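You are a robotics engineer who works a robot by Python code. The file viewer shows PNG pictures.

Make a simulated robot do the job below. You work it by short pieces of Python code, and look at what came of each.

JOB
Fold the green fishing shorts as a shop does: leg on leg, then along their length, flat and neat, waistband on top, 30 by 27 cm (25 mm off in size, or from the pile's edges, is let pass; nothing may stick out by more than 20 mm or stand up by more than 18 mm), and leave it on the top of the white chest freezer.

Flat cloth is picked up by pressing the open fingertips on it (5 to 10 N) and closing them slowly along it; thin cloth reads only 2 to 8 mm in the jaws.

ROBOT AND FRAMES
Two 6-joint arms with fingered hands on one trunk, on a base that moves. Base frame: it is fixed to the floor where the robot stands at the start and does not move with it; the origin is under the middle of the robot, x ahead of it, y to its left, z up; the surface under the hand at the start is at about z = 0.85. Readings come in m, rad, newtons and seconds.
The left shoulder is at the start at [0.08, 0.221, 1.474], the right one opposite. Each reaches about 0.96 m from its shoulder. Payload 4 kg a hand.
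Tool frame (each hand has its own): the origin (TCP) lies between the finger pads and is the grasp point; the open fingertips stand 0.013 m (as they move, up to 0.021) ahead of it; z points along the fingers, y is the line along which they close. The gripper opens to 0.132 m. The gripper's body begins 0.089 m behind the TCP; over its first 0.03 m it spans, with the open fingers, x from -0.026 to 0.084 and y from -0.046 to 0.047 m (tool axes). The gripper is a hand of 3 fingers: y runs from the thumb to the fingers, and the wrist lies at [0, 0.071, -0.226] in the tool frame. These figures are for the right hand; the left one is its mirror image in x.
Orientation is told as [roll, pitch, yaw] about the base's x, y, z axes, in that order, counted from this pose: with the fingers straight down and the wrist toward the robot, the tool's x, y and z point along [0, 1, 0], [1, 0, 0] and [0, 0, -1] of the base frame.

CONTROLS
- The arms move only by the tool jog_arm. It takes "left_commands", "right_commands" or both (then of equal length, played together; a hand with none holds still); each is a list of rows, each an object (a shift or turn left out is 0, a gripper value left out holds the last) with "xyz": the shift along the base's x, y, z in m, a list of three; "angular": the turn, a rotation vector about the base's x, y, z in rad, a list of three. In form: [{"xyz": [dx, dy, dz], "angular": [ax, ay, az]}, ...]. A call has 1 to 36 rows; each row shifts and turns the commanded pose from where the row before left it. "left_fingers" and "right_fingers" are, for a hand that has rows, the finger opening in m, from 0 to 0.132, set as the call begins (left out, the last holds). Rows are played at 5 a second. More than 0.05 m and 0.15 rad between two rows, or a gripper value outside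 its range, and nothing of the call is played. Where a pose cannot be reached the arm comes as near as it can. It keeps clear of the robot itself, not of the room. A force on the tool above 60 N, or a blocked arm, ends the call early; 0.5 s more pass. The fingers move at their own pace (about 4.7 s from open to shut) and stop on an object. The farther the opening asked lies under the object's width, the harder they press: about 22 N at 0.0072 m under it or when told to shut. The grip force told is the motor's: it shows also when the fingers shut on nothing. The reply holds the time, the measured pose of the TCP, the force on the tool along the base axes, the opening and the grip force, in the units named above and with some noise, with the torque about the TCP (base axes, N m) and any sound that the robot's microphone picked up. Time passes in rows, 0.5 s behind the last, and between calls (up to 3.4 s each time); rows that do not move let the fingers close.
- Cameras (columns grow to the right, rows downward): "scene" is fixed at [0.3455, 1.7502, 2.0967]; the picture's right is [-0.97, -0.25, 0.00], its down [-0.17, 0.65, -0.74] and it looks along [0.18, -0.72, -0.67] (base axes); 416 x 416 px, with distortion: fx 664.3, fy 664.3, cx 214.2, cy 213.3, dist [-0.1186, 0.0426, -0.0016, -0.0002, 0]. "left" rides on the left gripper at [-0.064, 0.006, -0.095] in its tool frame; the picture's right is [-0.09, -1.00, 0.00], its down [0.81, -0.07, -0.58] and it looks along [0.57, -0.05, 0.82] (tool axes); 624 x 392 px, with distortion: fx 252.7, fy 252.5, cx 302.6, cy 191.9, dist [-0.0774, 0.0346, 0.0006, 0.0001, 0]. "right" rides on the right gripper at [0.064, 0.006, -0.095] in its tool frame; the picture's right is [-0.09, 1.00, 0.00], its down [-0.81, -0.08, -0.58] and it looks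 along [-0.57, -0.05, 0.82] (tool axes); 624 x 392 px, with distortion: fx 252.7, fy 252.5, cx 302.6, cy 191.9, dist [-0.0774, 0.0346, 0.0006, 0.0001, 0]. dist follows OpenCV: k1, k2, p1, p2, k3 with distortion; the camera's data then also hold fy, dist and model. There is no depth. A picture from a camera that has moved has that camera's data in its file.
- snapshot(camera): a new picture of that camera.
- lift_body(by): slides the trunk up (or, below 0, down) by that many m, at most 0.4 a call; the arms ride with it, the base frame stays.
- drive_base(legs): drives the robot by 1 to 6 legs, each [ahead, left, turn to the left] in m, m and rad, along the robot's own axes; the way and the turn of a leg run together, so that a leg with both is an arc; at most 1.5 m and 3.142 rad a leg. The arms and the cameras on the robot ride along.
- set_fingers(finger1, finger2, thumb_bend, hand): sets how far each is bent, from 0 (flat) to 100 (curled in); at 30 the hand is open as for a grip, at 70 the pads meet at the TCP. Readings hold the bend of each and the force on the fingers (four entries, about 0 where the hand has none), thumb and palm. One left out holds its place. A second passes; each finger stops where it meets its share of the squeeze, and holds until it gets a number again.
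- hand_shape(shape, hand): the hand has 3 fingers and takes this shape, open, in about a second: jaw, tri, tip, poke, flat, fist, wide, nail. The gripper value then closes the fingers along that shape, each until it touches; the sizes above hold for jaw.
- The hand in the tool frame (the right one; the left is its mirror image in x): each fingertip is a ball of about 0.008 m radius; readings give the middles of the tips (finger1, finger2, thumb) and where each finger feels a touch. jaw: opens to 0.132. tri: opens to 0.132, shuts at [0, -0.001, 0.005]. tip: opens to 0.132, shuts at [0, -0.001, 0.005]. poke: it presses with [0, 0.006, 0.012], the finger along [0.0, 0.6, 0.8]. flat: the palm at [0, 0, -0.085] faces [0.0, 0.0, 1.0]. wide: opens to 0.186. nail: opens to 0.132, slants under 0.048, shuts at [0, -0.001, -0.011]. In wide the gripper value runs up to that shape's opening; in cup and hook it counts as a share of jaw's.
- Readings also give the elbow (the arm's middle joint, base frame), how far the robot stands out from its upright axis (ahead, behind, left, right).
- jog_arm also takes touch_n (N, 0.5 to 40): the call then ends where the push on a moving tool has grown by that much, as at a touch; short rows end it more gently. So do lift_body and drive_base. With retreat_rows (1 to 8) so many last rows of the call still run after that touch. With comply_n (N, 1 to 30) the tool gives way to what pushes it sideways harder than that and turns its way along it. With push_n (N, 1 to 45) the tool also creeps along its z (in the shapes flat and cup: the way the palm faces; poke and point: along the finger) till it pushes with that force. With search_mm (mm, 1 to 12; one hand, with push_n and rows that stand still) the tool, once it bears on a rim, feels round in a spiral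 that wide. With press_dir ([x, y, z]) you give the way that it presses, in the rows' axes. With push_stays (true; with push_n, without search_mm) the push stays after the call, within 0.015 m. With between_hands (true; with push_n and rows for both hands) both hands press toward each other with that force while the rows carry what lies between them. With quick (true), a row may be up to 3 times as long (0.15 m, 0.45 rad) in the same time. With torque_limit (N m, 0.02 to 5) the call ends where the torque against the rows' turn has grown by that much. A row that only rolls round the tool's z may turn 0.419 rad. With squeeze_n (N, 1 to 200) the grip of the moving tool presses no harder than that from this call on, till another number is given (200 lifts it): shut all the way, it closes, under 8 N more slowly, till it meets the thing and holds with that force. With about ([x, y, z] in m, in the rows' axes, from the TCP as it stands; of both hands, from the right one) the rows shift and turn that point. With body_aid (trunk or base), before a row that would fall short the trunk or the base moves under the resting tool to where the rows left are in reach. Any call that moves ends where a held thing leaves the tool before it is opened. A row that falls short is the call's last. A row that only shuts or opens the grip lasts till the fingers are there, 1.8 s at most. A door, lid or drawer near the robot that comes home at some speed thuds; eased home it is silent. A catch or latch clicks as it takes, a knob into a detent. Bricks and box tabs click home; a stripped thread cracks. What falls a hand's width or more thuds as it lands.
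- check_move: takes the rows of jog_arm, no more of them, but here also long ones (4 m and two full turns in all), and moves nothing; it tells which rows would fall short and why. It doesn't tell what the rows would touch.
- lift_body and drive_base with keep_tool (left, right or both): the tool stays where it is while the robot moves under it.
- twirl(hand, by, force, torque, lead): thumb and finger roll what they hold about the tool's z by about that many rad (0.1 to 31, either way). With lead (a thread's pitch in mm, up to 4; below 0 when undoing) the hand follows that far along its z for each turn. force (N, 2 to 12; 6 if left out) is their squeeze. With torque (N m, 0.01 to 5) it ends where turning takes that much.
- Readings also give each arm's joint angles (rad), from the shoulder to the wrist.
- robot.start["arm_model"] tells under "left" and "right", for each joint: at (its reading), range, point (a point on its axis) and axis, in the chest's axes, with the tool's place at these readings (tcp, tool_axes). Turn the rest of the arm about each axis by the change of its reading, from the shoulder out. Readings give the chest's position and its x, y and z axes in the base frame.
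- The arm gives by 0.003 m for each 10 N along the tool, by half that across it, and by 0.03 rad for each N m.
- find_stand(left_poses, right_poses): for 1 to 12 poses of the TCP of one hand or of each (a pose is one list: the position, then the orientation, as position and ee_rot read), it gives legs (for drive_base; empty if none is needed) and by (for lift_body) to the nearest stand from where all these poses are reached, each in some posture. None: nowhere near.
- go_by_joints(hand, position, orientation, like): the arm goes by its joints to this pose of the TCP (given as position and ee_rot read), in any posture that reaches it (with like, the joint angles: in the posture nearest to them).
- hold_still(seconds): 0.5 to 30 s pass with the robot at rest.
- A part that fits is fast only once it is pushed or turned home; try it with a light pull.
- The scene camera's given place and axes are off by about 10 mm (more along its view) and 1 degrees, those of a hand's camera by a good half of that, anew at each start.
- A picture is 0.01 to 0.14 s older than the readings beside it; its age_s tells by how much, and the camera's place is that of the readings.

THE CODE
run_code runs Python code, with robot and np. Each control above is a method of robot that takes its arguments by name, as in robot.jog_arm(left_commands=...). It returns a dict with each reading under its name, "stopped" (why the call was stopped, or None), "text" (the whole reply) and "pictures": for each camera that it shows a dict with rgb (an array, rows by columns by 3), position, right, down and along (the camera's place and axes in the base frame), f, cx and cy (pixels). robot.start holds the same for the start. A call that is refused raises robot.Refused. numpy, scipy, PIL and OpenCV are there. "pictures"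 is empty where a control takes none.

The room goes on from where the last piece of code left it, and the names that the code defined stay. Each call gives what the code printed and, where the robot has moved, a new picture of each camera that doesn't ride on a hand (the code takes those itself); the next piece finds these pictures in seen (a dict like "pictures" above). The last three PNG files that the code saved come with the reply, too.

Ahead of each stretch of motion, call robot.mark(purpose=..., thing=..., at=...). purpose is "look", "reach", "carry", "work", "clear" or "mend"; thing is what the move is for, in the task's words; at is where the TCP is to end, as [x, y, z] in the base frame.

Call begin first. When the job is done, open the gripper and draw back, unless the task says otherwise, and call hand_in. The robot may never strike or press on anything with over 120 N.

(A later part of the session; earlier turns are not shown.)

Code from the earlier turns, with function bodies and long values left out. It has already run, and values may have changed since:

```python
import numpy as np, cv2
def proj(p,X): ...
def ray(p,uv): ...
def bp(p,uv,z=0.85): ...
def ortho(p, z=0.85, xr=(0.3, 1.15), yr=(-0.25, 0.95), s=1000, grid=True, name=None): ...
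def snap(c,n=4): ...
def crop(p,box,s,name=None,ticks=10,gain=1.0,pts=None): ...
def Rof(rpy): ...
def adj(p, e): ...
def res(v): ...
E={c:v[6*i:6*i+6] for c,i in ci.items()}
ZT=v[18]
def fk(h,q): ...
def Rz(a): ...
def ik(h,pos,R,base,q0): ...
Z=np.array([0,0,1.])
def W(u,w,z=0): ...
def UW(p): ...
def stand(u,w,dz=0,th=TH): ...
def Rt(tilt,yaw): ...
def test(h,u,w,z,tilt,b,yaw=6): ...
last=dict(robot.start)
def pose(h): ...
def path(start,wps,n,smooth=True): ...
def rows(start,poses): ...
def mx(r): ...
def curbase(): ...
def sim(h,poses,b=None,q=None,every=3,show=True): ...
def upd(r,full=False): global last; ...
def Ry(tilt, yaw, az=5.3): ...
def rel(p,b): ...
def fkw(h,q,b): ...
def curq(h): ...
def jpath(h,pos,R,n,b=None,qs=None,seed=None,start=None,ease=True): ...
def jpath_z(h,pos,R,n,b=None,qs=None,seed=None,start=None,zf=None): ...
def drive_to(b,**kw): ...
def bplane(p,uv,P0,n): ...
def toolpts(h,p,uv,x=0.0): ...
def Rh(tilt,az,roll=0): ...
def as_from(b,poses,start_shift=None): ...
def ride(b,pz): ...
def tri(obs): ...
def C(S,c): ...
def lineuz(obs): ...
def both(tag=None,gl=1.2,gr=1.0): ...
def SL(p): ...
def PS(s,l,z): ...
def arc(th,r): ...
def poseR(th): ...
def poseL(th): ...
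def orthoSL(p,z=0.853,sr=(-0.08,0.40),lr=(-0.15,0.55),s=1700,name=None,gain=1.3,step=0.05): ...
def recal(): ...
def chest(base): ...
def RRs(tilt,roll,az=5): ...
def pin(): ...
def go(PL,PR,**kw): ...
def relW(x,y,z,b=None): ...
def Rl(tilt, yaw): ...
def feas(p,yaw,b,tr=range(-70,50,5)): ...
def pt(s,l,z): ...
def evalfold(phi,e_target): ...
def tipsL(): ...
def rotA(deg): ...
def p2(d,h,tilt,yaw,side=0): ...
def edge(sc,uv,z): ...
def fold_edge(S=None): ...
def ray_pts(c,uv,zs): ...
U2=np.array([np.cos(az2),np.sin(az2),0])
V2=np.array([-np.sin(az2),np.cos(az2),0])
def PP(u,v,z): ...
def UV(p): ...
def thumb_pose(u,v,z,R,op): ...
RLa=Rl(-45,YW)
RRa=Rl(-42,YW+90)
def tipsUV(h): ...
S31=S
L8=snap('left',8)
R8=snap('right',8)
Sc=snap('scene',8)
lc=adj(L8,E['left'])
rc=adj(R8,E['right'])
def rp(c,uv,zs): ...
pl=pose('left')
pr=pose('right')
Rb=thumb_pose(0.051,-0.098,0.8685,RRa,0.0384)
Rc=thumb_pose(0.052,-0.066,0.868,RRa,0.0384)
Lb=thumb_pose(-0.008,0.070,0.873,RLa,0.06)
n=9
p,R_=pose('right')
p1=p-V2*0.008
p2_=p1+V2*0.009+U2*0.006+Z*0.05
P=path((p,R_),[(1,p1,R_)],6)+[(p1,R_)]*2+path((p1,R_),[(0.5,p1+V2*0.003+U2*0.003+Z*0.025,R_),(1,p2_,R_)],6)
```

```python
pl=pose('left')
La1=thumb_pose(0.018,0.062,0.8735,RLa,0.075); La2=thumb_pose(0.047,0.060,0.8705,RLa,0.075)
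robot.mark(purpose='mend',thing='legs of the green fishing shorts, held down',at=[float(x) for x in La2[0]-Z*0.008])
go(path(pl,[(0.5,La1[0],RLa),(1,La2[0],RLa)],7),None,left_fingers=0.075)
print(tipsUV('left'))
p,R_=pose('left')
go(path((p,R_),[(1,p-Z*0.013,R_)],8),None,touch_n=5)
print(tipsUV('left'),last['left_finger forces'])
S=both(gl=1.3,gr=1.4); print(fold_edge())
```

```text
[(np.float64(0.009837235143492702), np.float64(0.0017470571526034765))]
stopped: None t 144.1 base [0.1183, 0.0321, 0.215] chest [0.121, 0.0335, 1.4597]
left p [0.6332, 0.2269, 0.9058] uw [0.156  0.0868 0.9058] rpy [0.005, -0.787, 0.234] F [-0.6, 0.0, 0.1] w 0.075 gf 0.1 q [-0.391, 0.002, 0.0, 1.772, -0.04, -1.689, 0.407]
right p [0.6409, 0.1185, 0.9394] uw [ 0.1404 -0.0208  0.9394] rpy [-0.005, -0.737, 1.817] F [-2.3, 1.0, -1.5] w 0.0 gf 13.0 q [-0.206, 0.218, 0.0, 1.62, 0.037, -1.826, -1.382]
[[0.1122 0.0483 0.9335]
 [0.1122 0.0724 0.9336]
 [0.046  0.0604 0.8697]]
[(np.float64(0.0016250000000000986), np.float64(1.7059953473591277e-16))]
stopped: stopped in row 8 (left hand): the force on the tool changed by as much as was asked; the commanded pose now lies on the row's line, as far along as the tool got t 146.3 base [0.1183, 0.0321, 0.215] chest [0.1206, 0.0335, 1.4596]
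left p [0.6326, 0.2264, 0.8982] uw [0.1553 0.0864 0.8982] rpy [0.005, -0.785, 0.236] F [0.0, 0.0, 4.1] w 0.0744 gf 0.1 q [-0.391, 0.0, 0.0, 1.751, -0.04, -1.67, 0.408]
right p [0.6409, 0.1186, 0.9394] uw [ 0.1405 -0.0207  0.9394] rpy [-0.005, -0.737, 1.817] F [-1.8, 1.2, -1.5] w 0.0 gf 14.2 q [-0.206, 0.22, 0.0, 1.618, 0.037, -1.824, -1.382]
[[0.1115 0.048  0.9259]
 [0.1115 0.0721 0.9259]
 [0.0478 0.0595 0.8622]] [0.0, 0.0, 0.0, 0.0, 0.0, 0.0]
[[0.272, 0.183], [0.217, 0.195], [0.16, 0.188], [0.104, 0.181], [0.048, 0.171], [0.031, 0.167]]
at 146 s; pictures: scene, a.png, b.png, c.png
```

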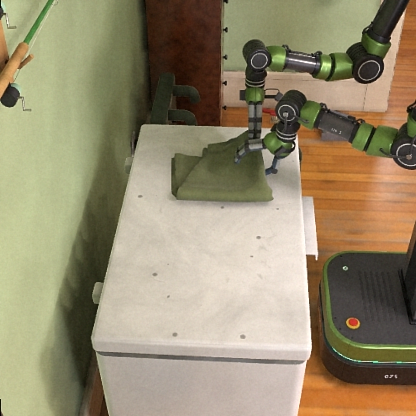

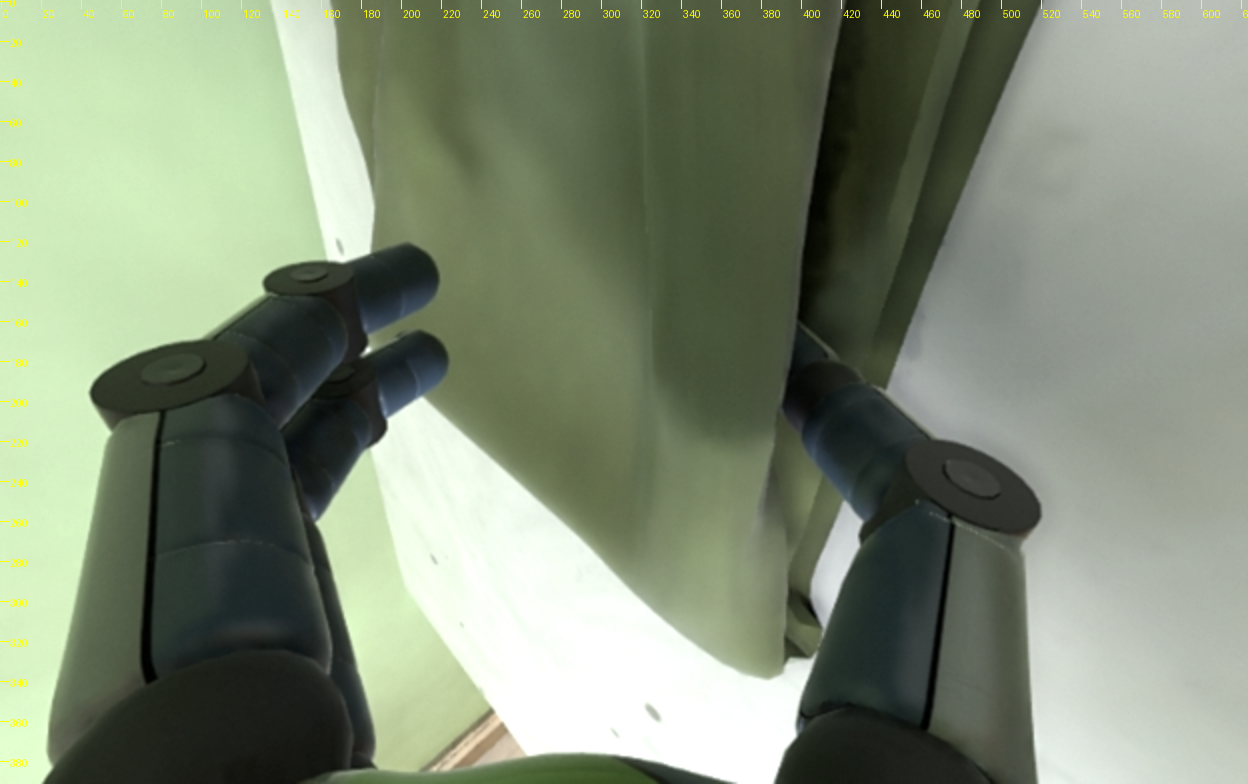

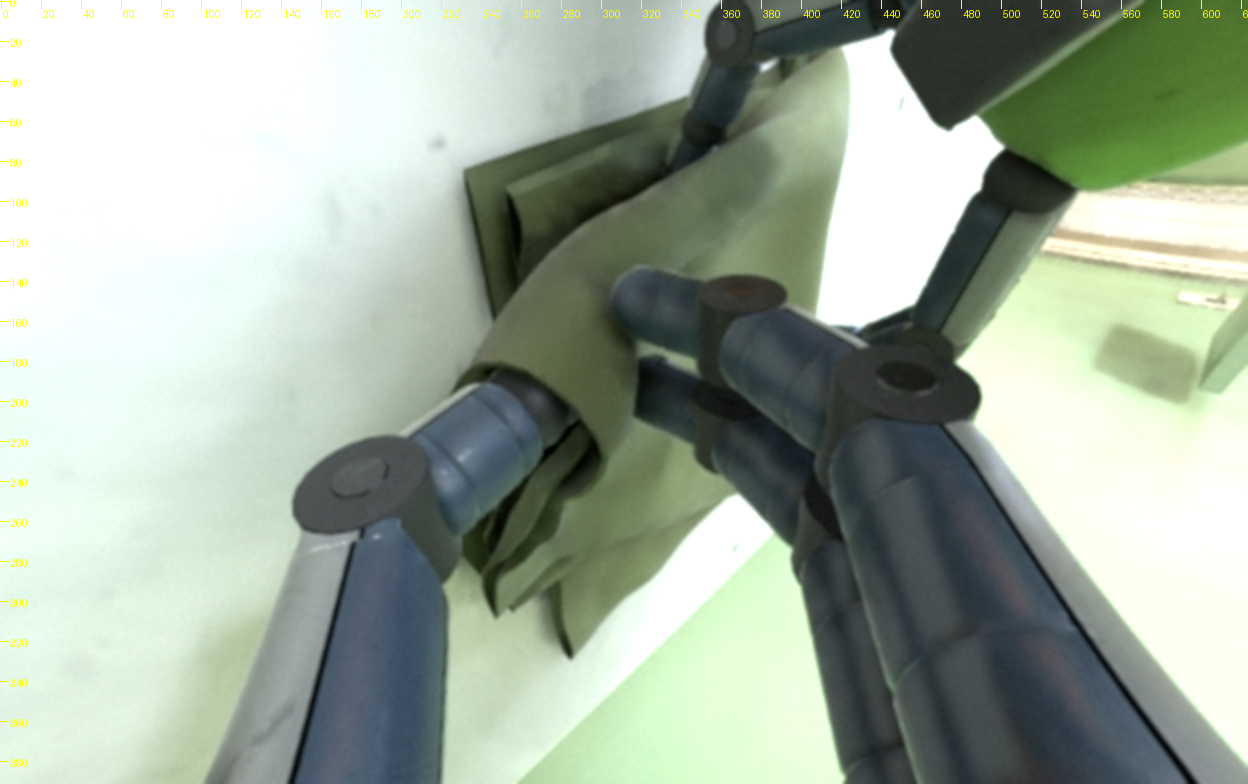

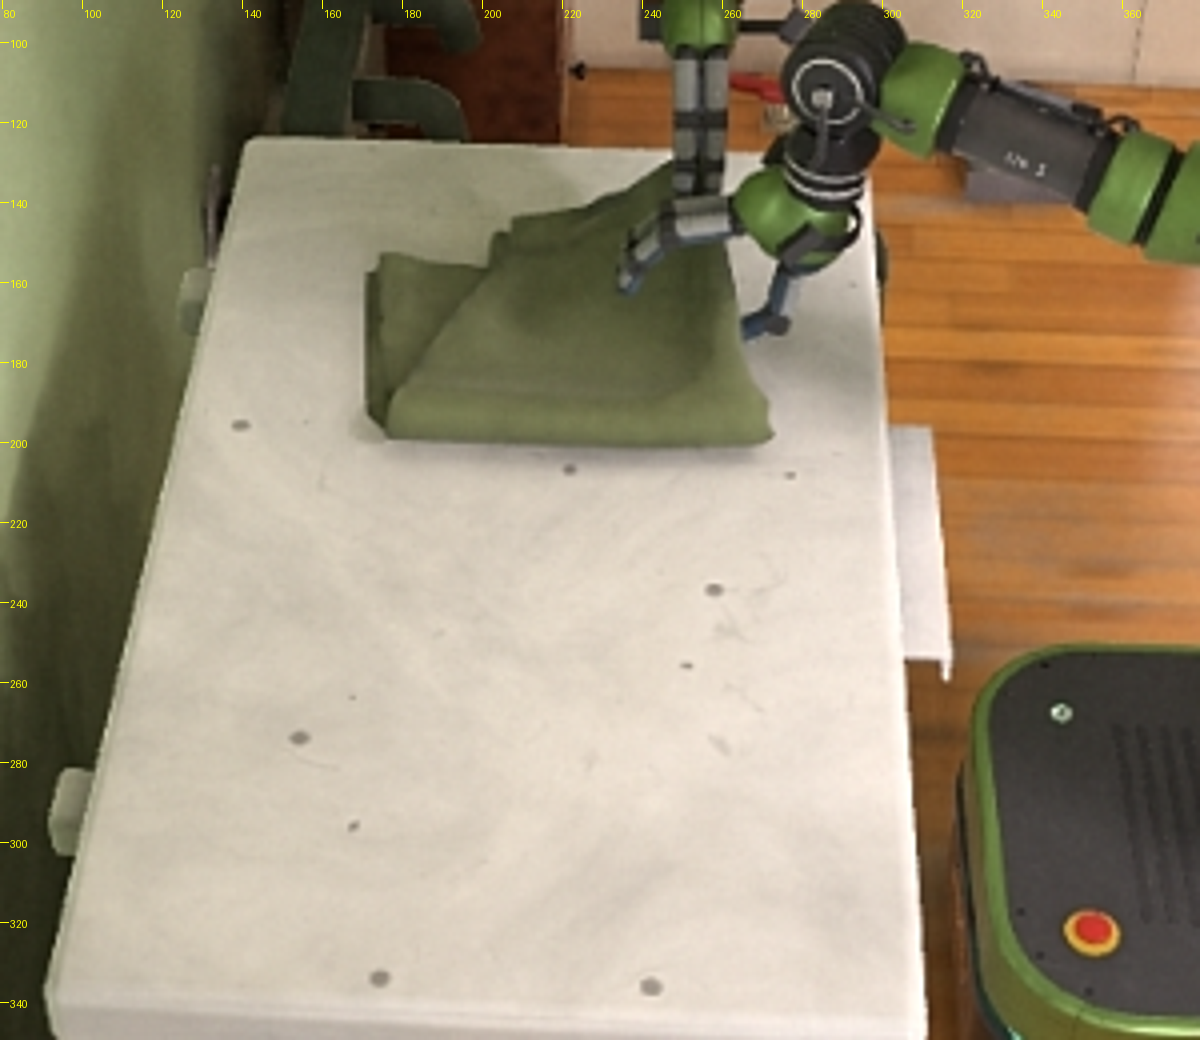

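```python
p,R_=pose('right')
p1=p-V2*0.032-Z*0.002
robot.mark(purpose='work',thing='waistband of the green fishing shorts, drawn to length',at=[float(x) for x in p1])
go(None,path((p,R_),[(1,p1,R_)],8))
print(tipsUV('left'),tipsUV('right'))
S=both(gl=1.3,gr=1.4)
def crease(Sx=None):
    Sx=Sx or snap('scene',4); c=adj(Sx,E['scene']); im=Sx['rgb'].astype(float)
    gr=(im[...,1]-im[...,2])/(im.sum(-1)+1); out=[]
    for u in (182,195,210,230,250,262):
        col=gr[165:235,u-1:u+2].mean(1); thr=(np.median(col[-12:])+np.percentile(col,80))/2
        i=np.max(np.where(col>thr)[0]); v=165+i+(col[i]-thr)/(col[i]-col[i+1])
        out.append(UV(bp(c,[(u,v)],ZT+0.007))[0,:2])
    return np.round(out,3).tolist()
print(crease(S31['scene'])); print(crease())
```

```text
[(np.float64(0.004007804885470362), np.float64(3.400378681254706e-17))]
stopped: None t 148.5 base [0.1183, 0.0321, 0.215] chest [0.1202, 0.0333, 1.4597]
left p [0.6337, 0.2265, 0.8986] uw [0.1564 0.0863 0.8986] rpy [0.007, -0.785, 0.234] F [0.2, 0.0, 5.1] w 0.0744 gf 0.0 q [-0.391, 0.003, 0.0, 1.747, -0.04, -1.67, 0.408]
right p [0.6475, 0.0872, 0.9374] uw [ 0.1402 -0.0527  0.9374] rpy [-0.005, -0.737, 1.817] F [-2.3, 2.0, -1.1] w 0.0 gf 14.2 q [-0.136, 0.204, 0.0, 1.632, 0.038, -1.826, -1.452]
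[[0.1126 0.0478 0.9262]
 [0.1126 0.0719 0.9264]
 [0.0473 0.0596 0.863 ]] [[ 0.0457 -0.0715  0.9365]
 [ 0.0698 -0.0709  0.9362]
 [ 0.0572 -0.0828  0.9277]]
[[0.266, 0.161], [0.229, 0.161], [0.186, 0.162], [0.129, 0.161], [0.072, 0.16], [0.038, 0.158]]
[[0.267, 0.141], [0.23, 0.143], [0.186, 0.145], [0.129, 0.147], [0.072, 0.143], [0.037, 0.14]]
at 149 s; pictures: scene, a.png, b.png, c.png
```

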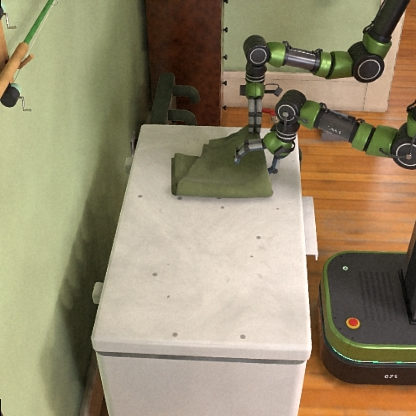

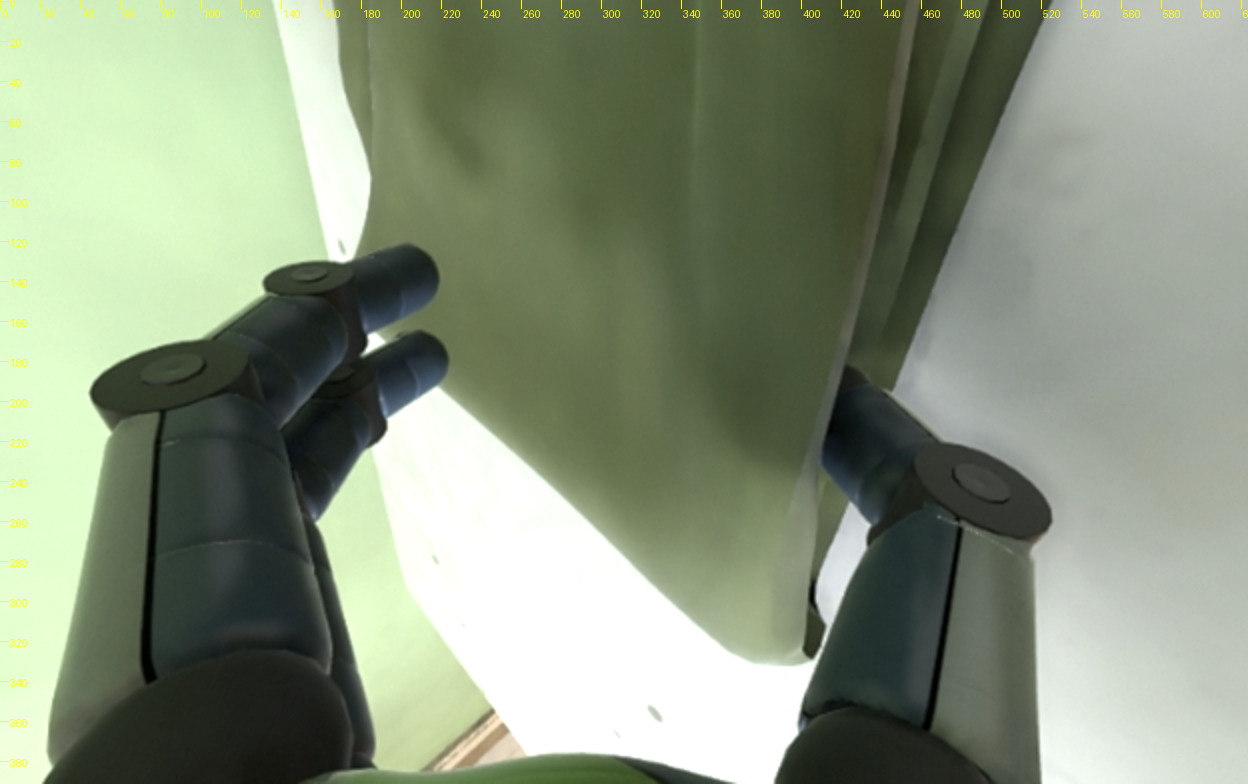

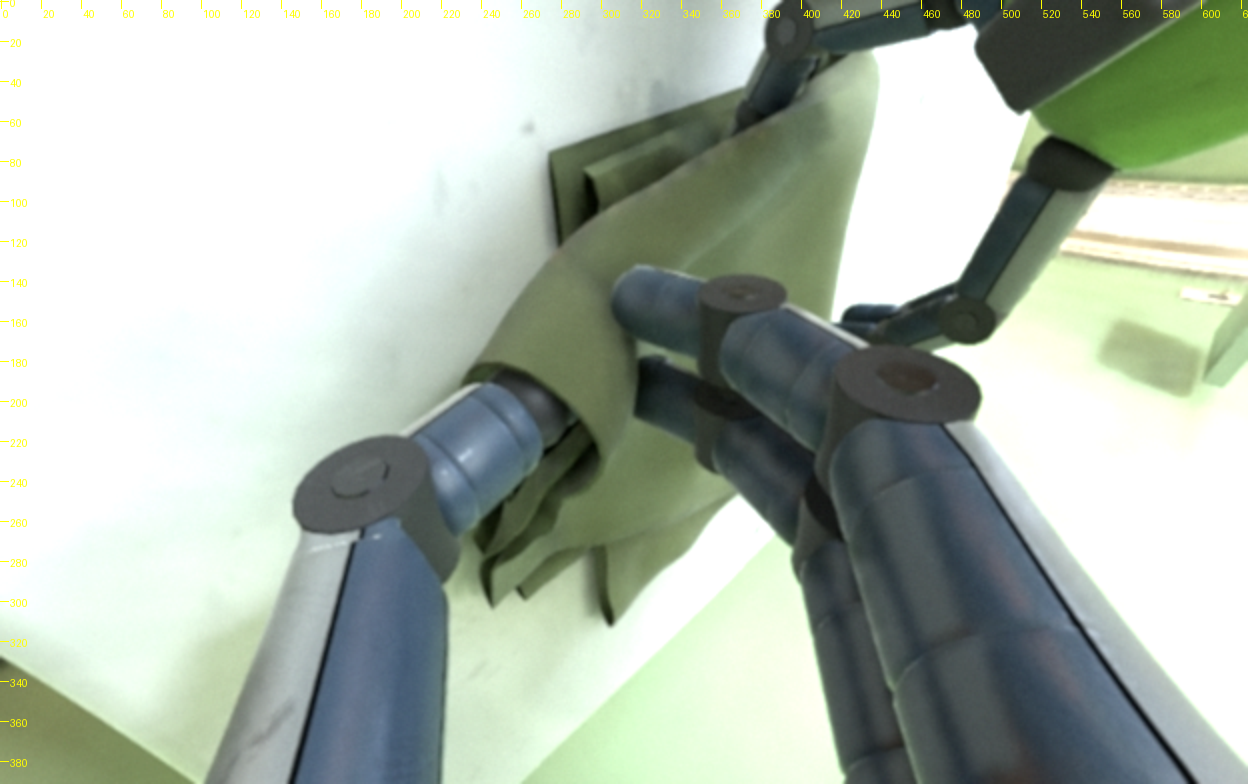

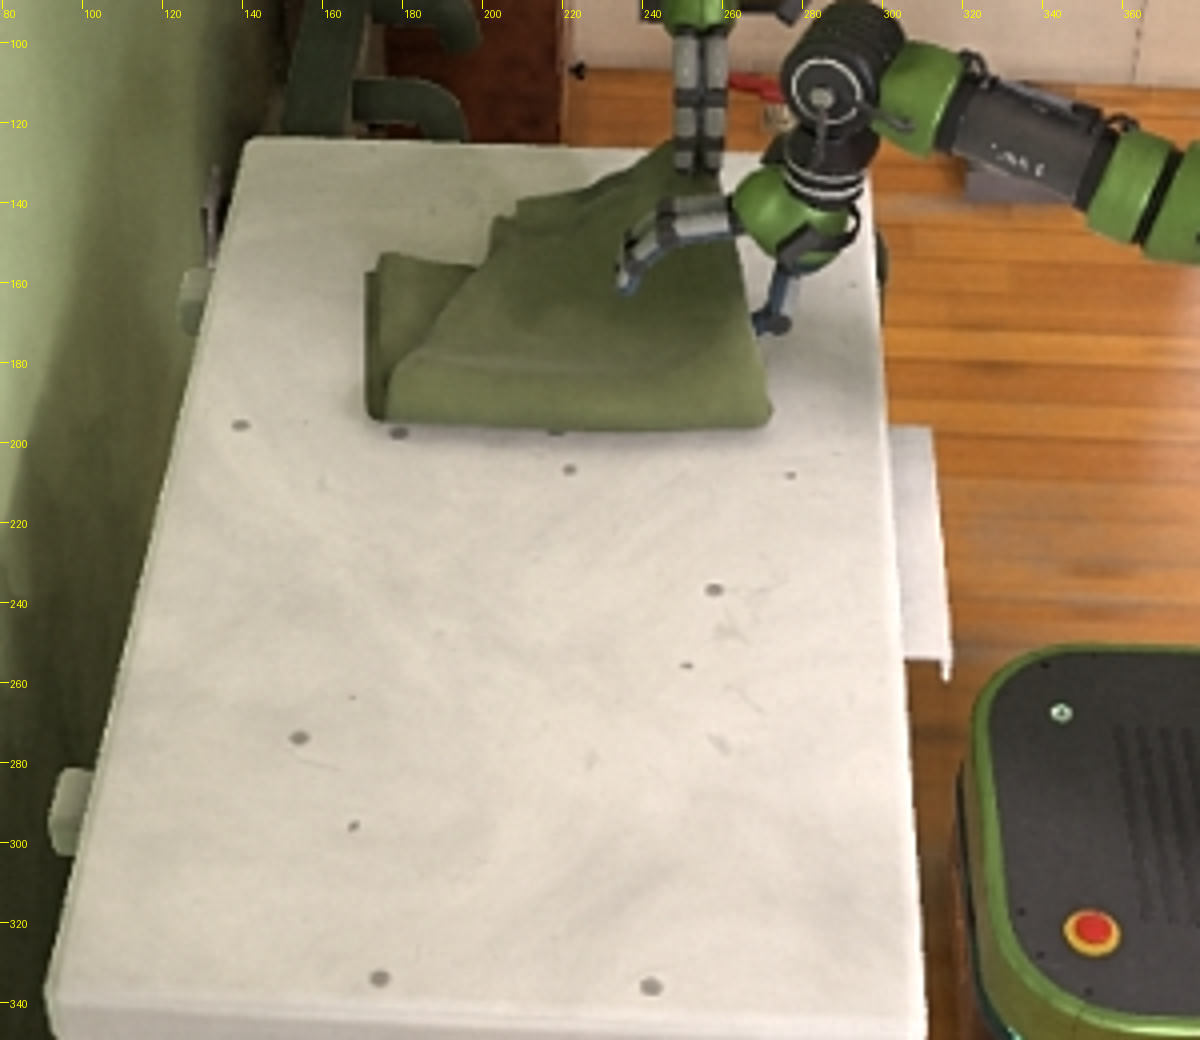

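```python
R8=snap('right',8); Sc=snap('scene',8); rc=adj(R8,E['right']); sc=adj(Sc,E['scene'])
crop(R8,(215,170,345,325),6,'a.png',gain=1.7,ticks=10)
crop(Sc,(160,115,280,205),10,'b.png',gain=1.3)
for a_,b_ in [((246,303),(208.5,139.3)),((261,299),(203.5,143.5)),((305,312),(175,152.7))]:
    X,e=tri([(rc,[a_]),(sc,[b_])]); print(UV(X).round(3),e)
rc0=C(S31,'right'); sc0=C(S31,'scene')
for a_,b_ in [((330,304),(206.7,143.5)),((344,324),(175,152.7))]:
    X,e=tri([(rc0,[a_]),(sc0,[b_])]); print('before',UV(X).round(3),e)
```

```text
[ 0.198 -0.112  0.87 ] [0.0011, 0.0011]
[ 0.213 -0.096  0.866] [0.0004, 0.0004]
[ 0.3   -0.047  0.864] [0.0, 0.0]
before [ 0.203 -0.08   0.877] [0.001, 0.001]
before [ 0.3   -0.047  0.865] [0.0001, 0.0001]
at 149 s; pictures: a.png, b.png
```

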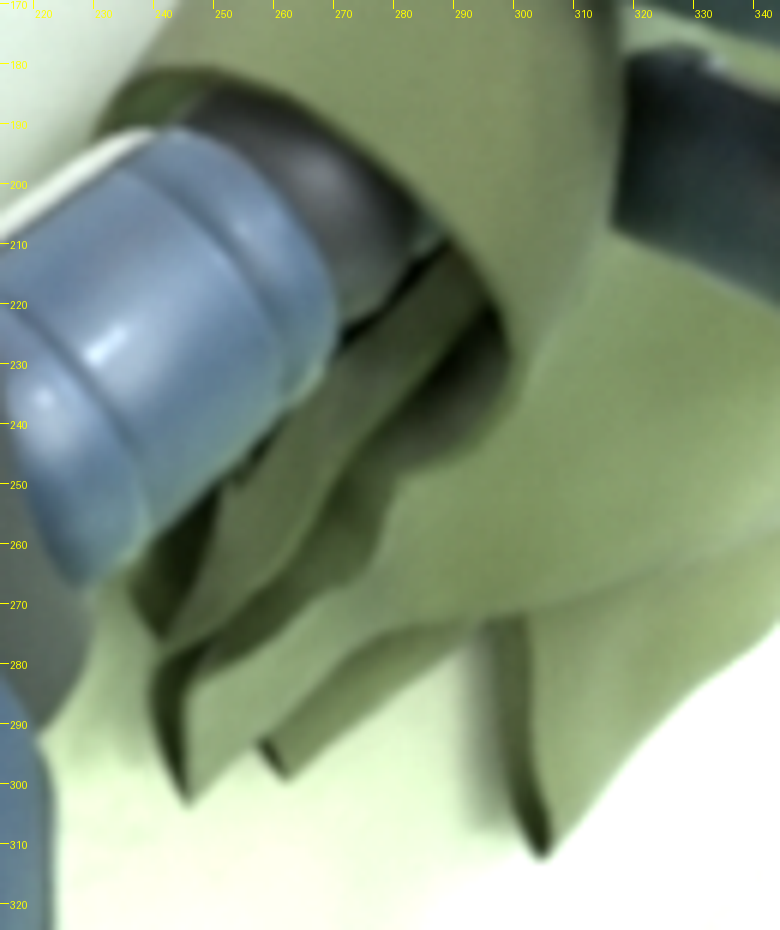

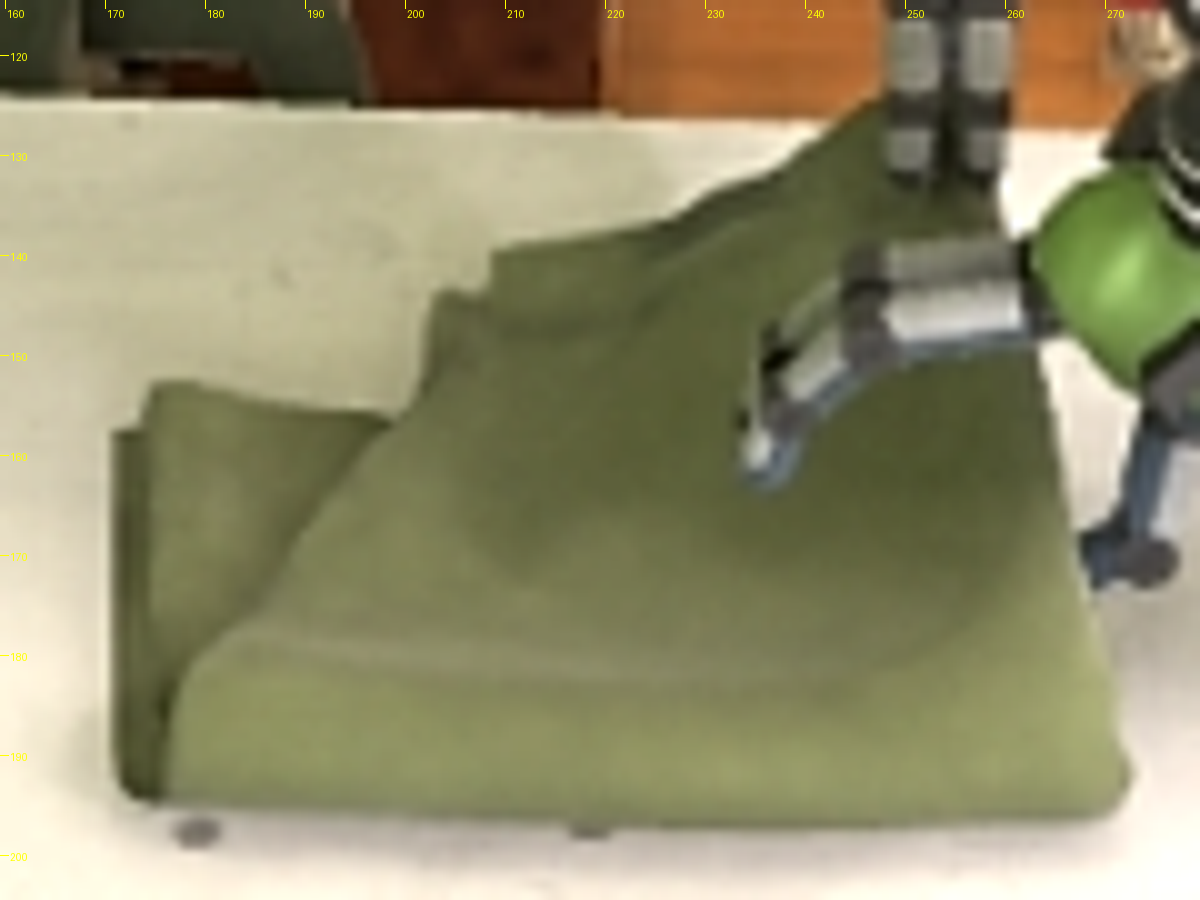

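```python
p,R_=pose('right')
p1=p-V2*0.023-Z*0.026
robot.mark(purpose='work',thing='waistband of the green fishing shorts, drawn to length',at=[float(x) for x in p1])
go(None,path((p,R_),[(0.55,p-V2*0.018-Z*0.005,R_),(1,p1,R_)],8))
print(tipsUV('left'),tipsUV('right'))
S=both(gl=1.3,gr=1.4)
Sc=snap('scene',8); sc=adj(Sc,E['scene']); crop(Sc,(160,115,280,205),10,'c.png',gain=1.3)
print(crease(Sc))
```

```text
[(np.float64(0.007740897263113406), np.float64(3.400378681254706e-17))]
stopped: None t 151.3 base [0.1183, 0.0321, 0.215] chest [0.1201, 0.0332, 1.4597]
left p [0.6337, 0.2264, 0.8988] uw [0.1564 0.0862 0.8988] rpy [0.007, -0.787, 0.234] F [-0.3, 0.4, 5.5] w 0.075 gf 0.0 q [-0.391, 0.003, 0.0, 1.747, -0.04, -1.67, 0.408]
right p [0.6537, 0.0648, 0.911] uw [ 0.1415 -0.0759  0.911 ] rpy [-0.005, -0.737, 1.817] F [-2.1, 1.5, -0.3] w 0.0 gf 14.0 q [-0.086, 0.192, 0.0, 1.571, 0.038, -1.754, -1.504]
[[0.1125 0.0477 0.9265]
 [0.1125 0.0718 0.9266]
 [0.0466 0.0595 0.8627]] [[ 0.0464 -0.0947  0.9101]
 [ 0.0705 -0.0942  0.9098]
 [ 0.058  -0.106   0.9013]]
[[0.267, 0.134], [0.23, 0.134], [0.187, 0.135], [0.129, 0.136], [0.072, 0.134], [0.037, 0.133]]
at 151 s; pictures: scene, a.png, b.png, c.png
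```

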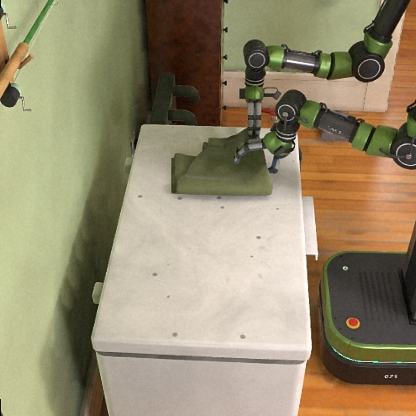

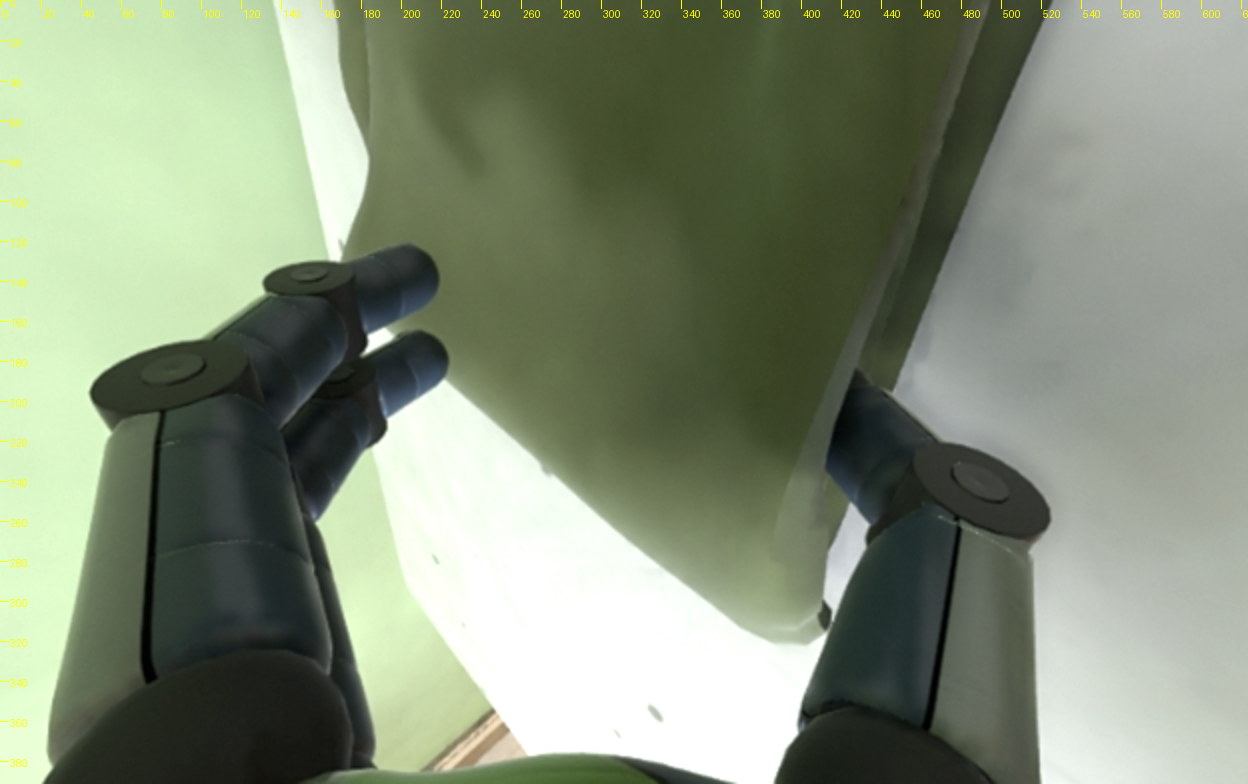

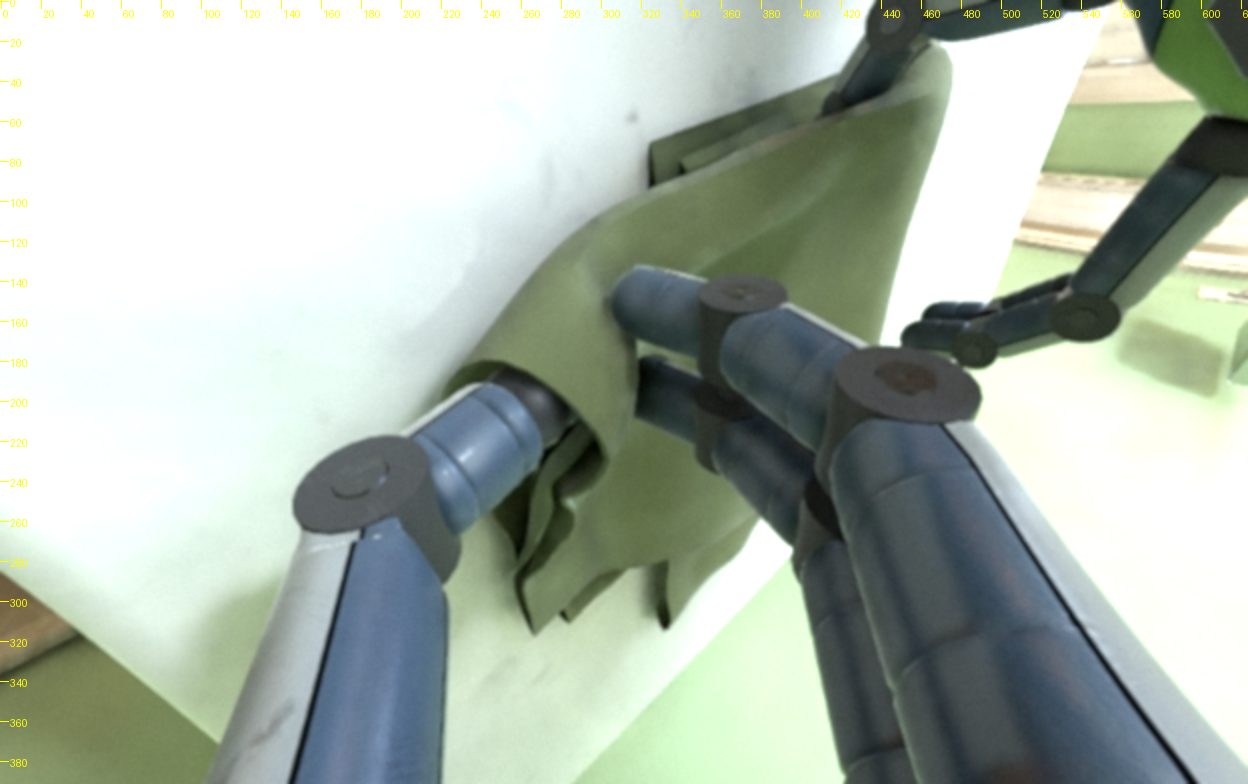

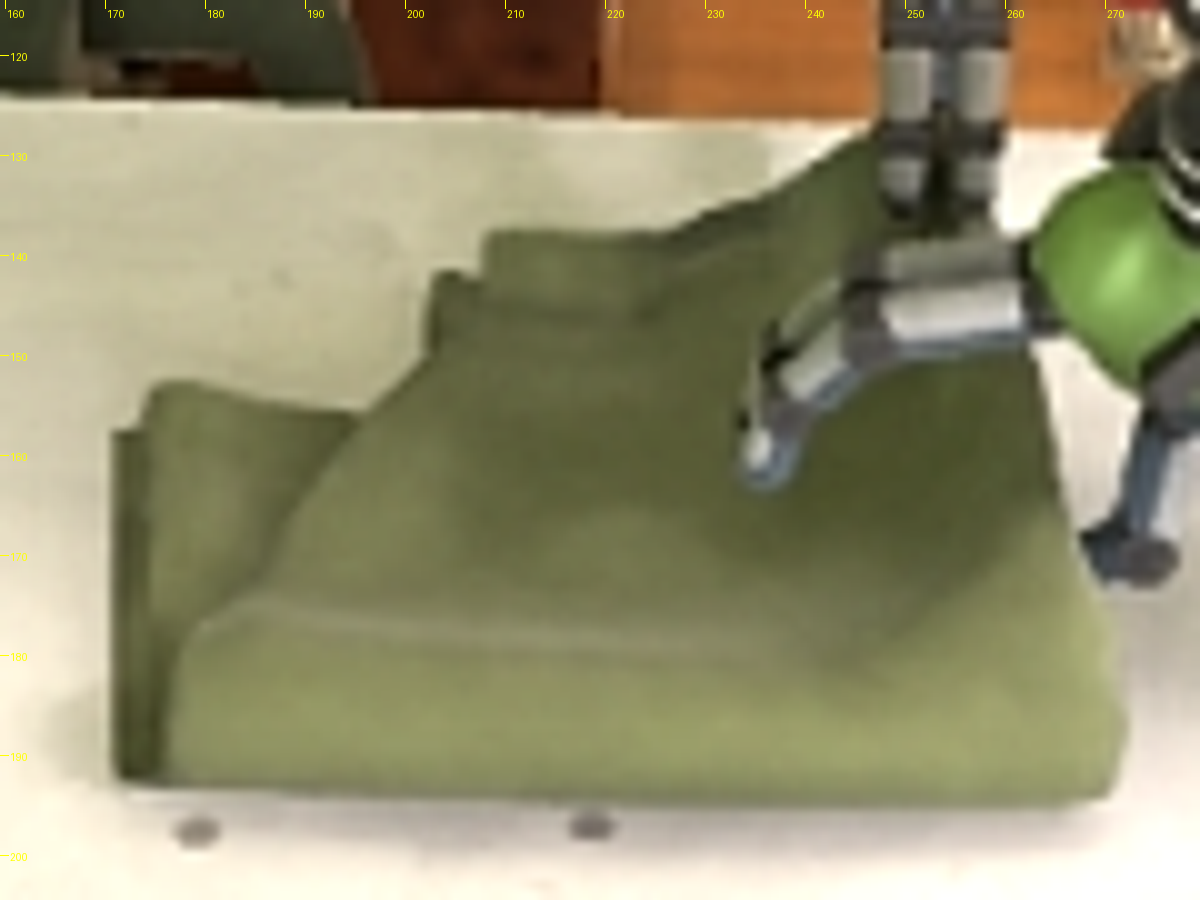

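```python
pl=pose('left'); pr=pose('right')
lp=pl[0]; rp_=pr[0]
Lend=lp-U2*0.10+Z*0.035
r1=rp_-V2*0.002-Z*0.024
robot.mark(purpose='work',thing='waistband of the green fishing shorts, laid down',at=[float(x) for x in r1])
n=10
PLn=path(pl,[(0.2,lp+Z*0.008-U2*0.003,pl[1]),(0.65,lp+Z*0.013-U2*0.052,pl[1]),(1,Lend,pl[1])],n)
PRn=path(pr,[(0.45,rp_-Z*0.001,pr[1]),(1,r1,pr[1])],n)
go(PLn,PRn)
p,R_=pose('right')
p3=p-V2*0.055+Z*0.06+U2*0.02
robot.mark(purpose='clear',thing='green fishing shorts',at=[float(x) for x in p3])
P=[(p,R_)]*3+path((p,R_),[(0.3,p-V2*0.012,R_),(0.65,p-V2*0.046,R_),(1,p3,R_)],13)
go(None,P,right_fingers=0.034)
print(tipsUV('left'),tipsUV('right'))
S=both(gl=1.3,gr=1.4); S32=S
Sc=snap('scene',8); sc=adj(Sc,E['scene']); crop(Sc,(160,115,280,205),10,'c.png',gain=1.3)
print(crease(Sc))
```

```text
[(np.float64(0.016854831843554414), np.float64(1.2150464111237577e-16)), (np.float64(0.006225292339808941), np.float64(3.400378681254706e-17))]
stopped: None t 153.7 base [0.1183, 0.0321, 0.215] chest [0.1198, 0.0333, 1.4597]
left p [0.5353, 0.2038, 0.9323] uw [0.0554 0.0851 0.9323] rpy [0.007, -0.789, 0.236] F [-0.1, -0.8, -0.7] w 0.075 gf 0.2 q [-0.525, -0.227, 0.0, 2.072, -0.052, -1.768, 0.538]
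right p [0.6538, 0.0632, 0.8874] uw [ 0.1413 -0.0775  0.8874] rpy [-0.005, -0.737, 1.817] F [-2.3, 1.3, 0.1] w 0.0 gf 13.6 q [-0.082, 0.19, 0.0, 1.504, 0.038, -1.686, -1.511]
[(np.float64(0.02037086914364187), np.float64(3.400378681254706e-17))]
stopped: None t 158.1 base [0.1183, 0.0321, 0.215] chest [0.1205, 0.0331, 1.4596]
left p [0.5358, 0.2035, 0.932] uw [0.0559 0.0847 0.932 ] rpy [0.007, -0.789, 0.234] F [-0.1, -0.6, -0.5] w 0.075 gf 0.1 q [-0.527, -0.227, 0.0, 2.072, -0.052, -1.77, 0.538]
right p [0.6873, 0.0145, 0.9474] uw [ 0.1636 -0.1322  0.9474] rpy [-0.005, -0.735, 1.815] F [-2.5, 0.6, -0.3] w 0.0357 gf 0.1 q [0.037, 0.258, 0.0, 1.587, 0.038, -1.841, -1.623]
[[ 0.0119  0.0487  0.9598]
 [ 0.012   0.0728  0.9599]
 [-0.0539  0.0605  0.8958]] [[ 0.0664 -0.1375  0.9599]
 [ 0.0903 -0.1375  0.9606]
 [ 0.0794 -0.1769  0.9258]]
[[0.267, 0.134], [0.23, 0.134], [0.187, 0.135], [0.129, 0.136], [0.072, 0.137], [0.037, 0.137]]
at 158 s; pictures: scene, a.png, b.png, c.png
```

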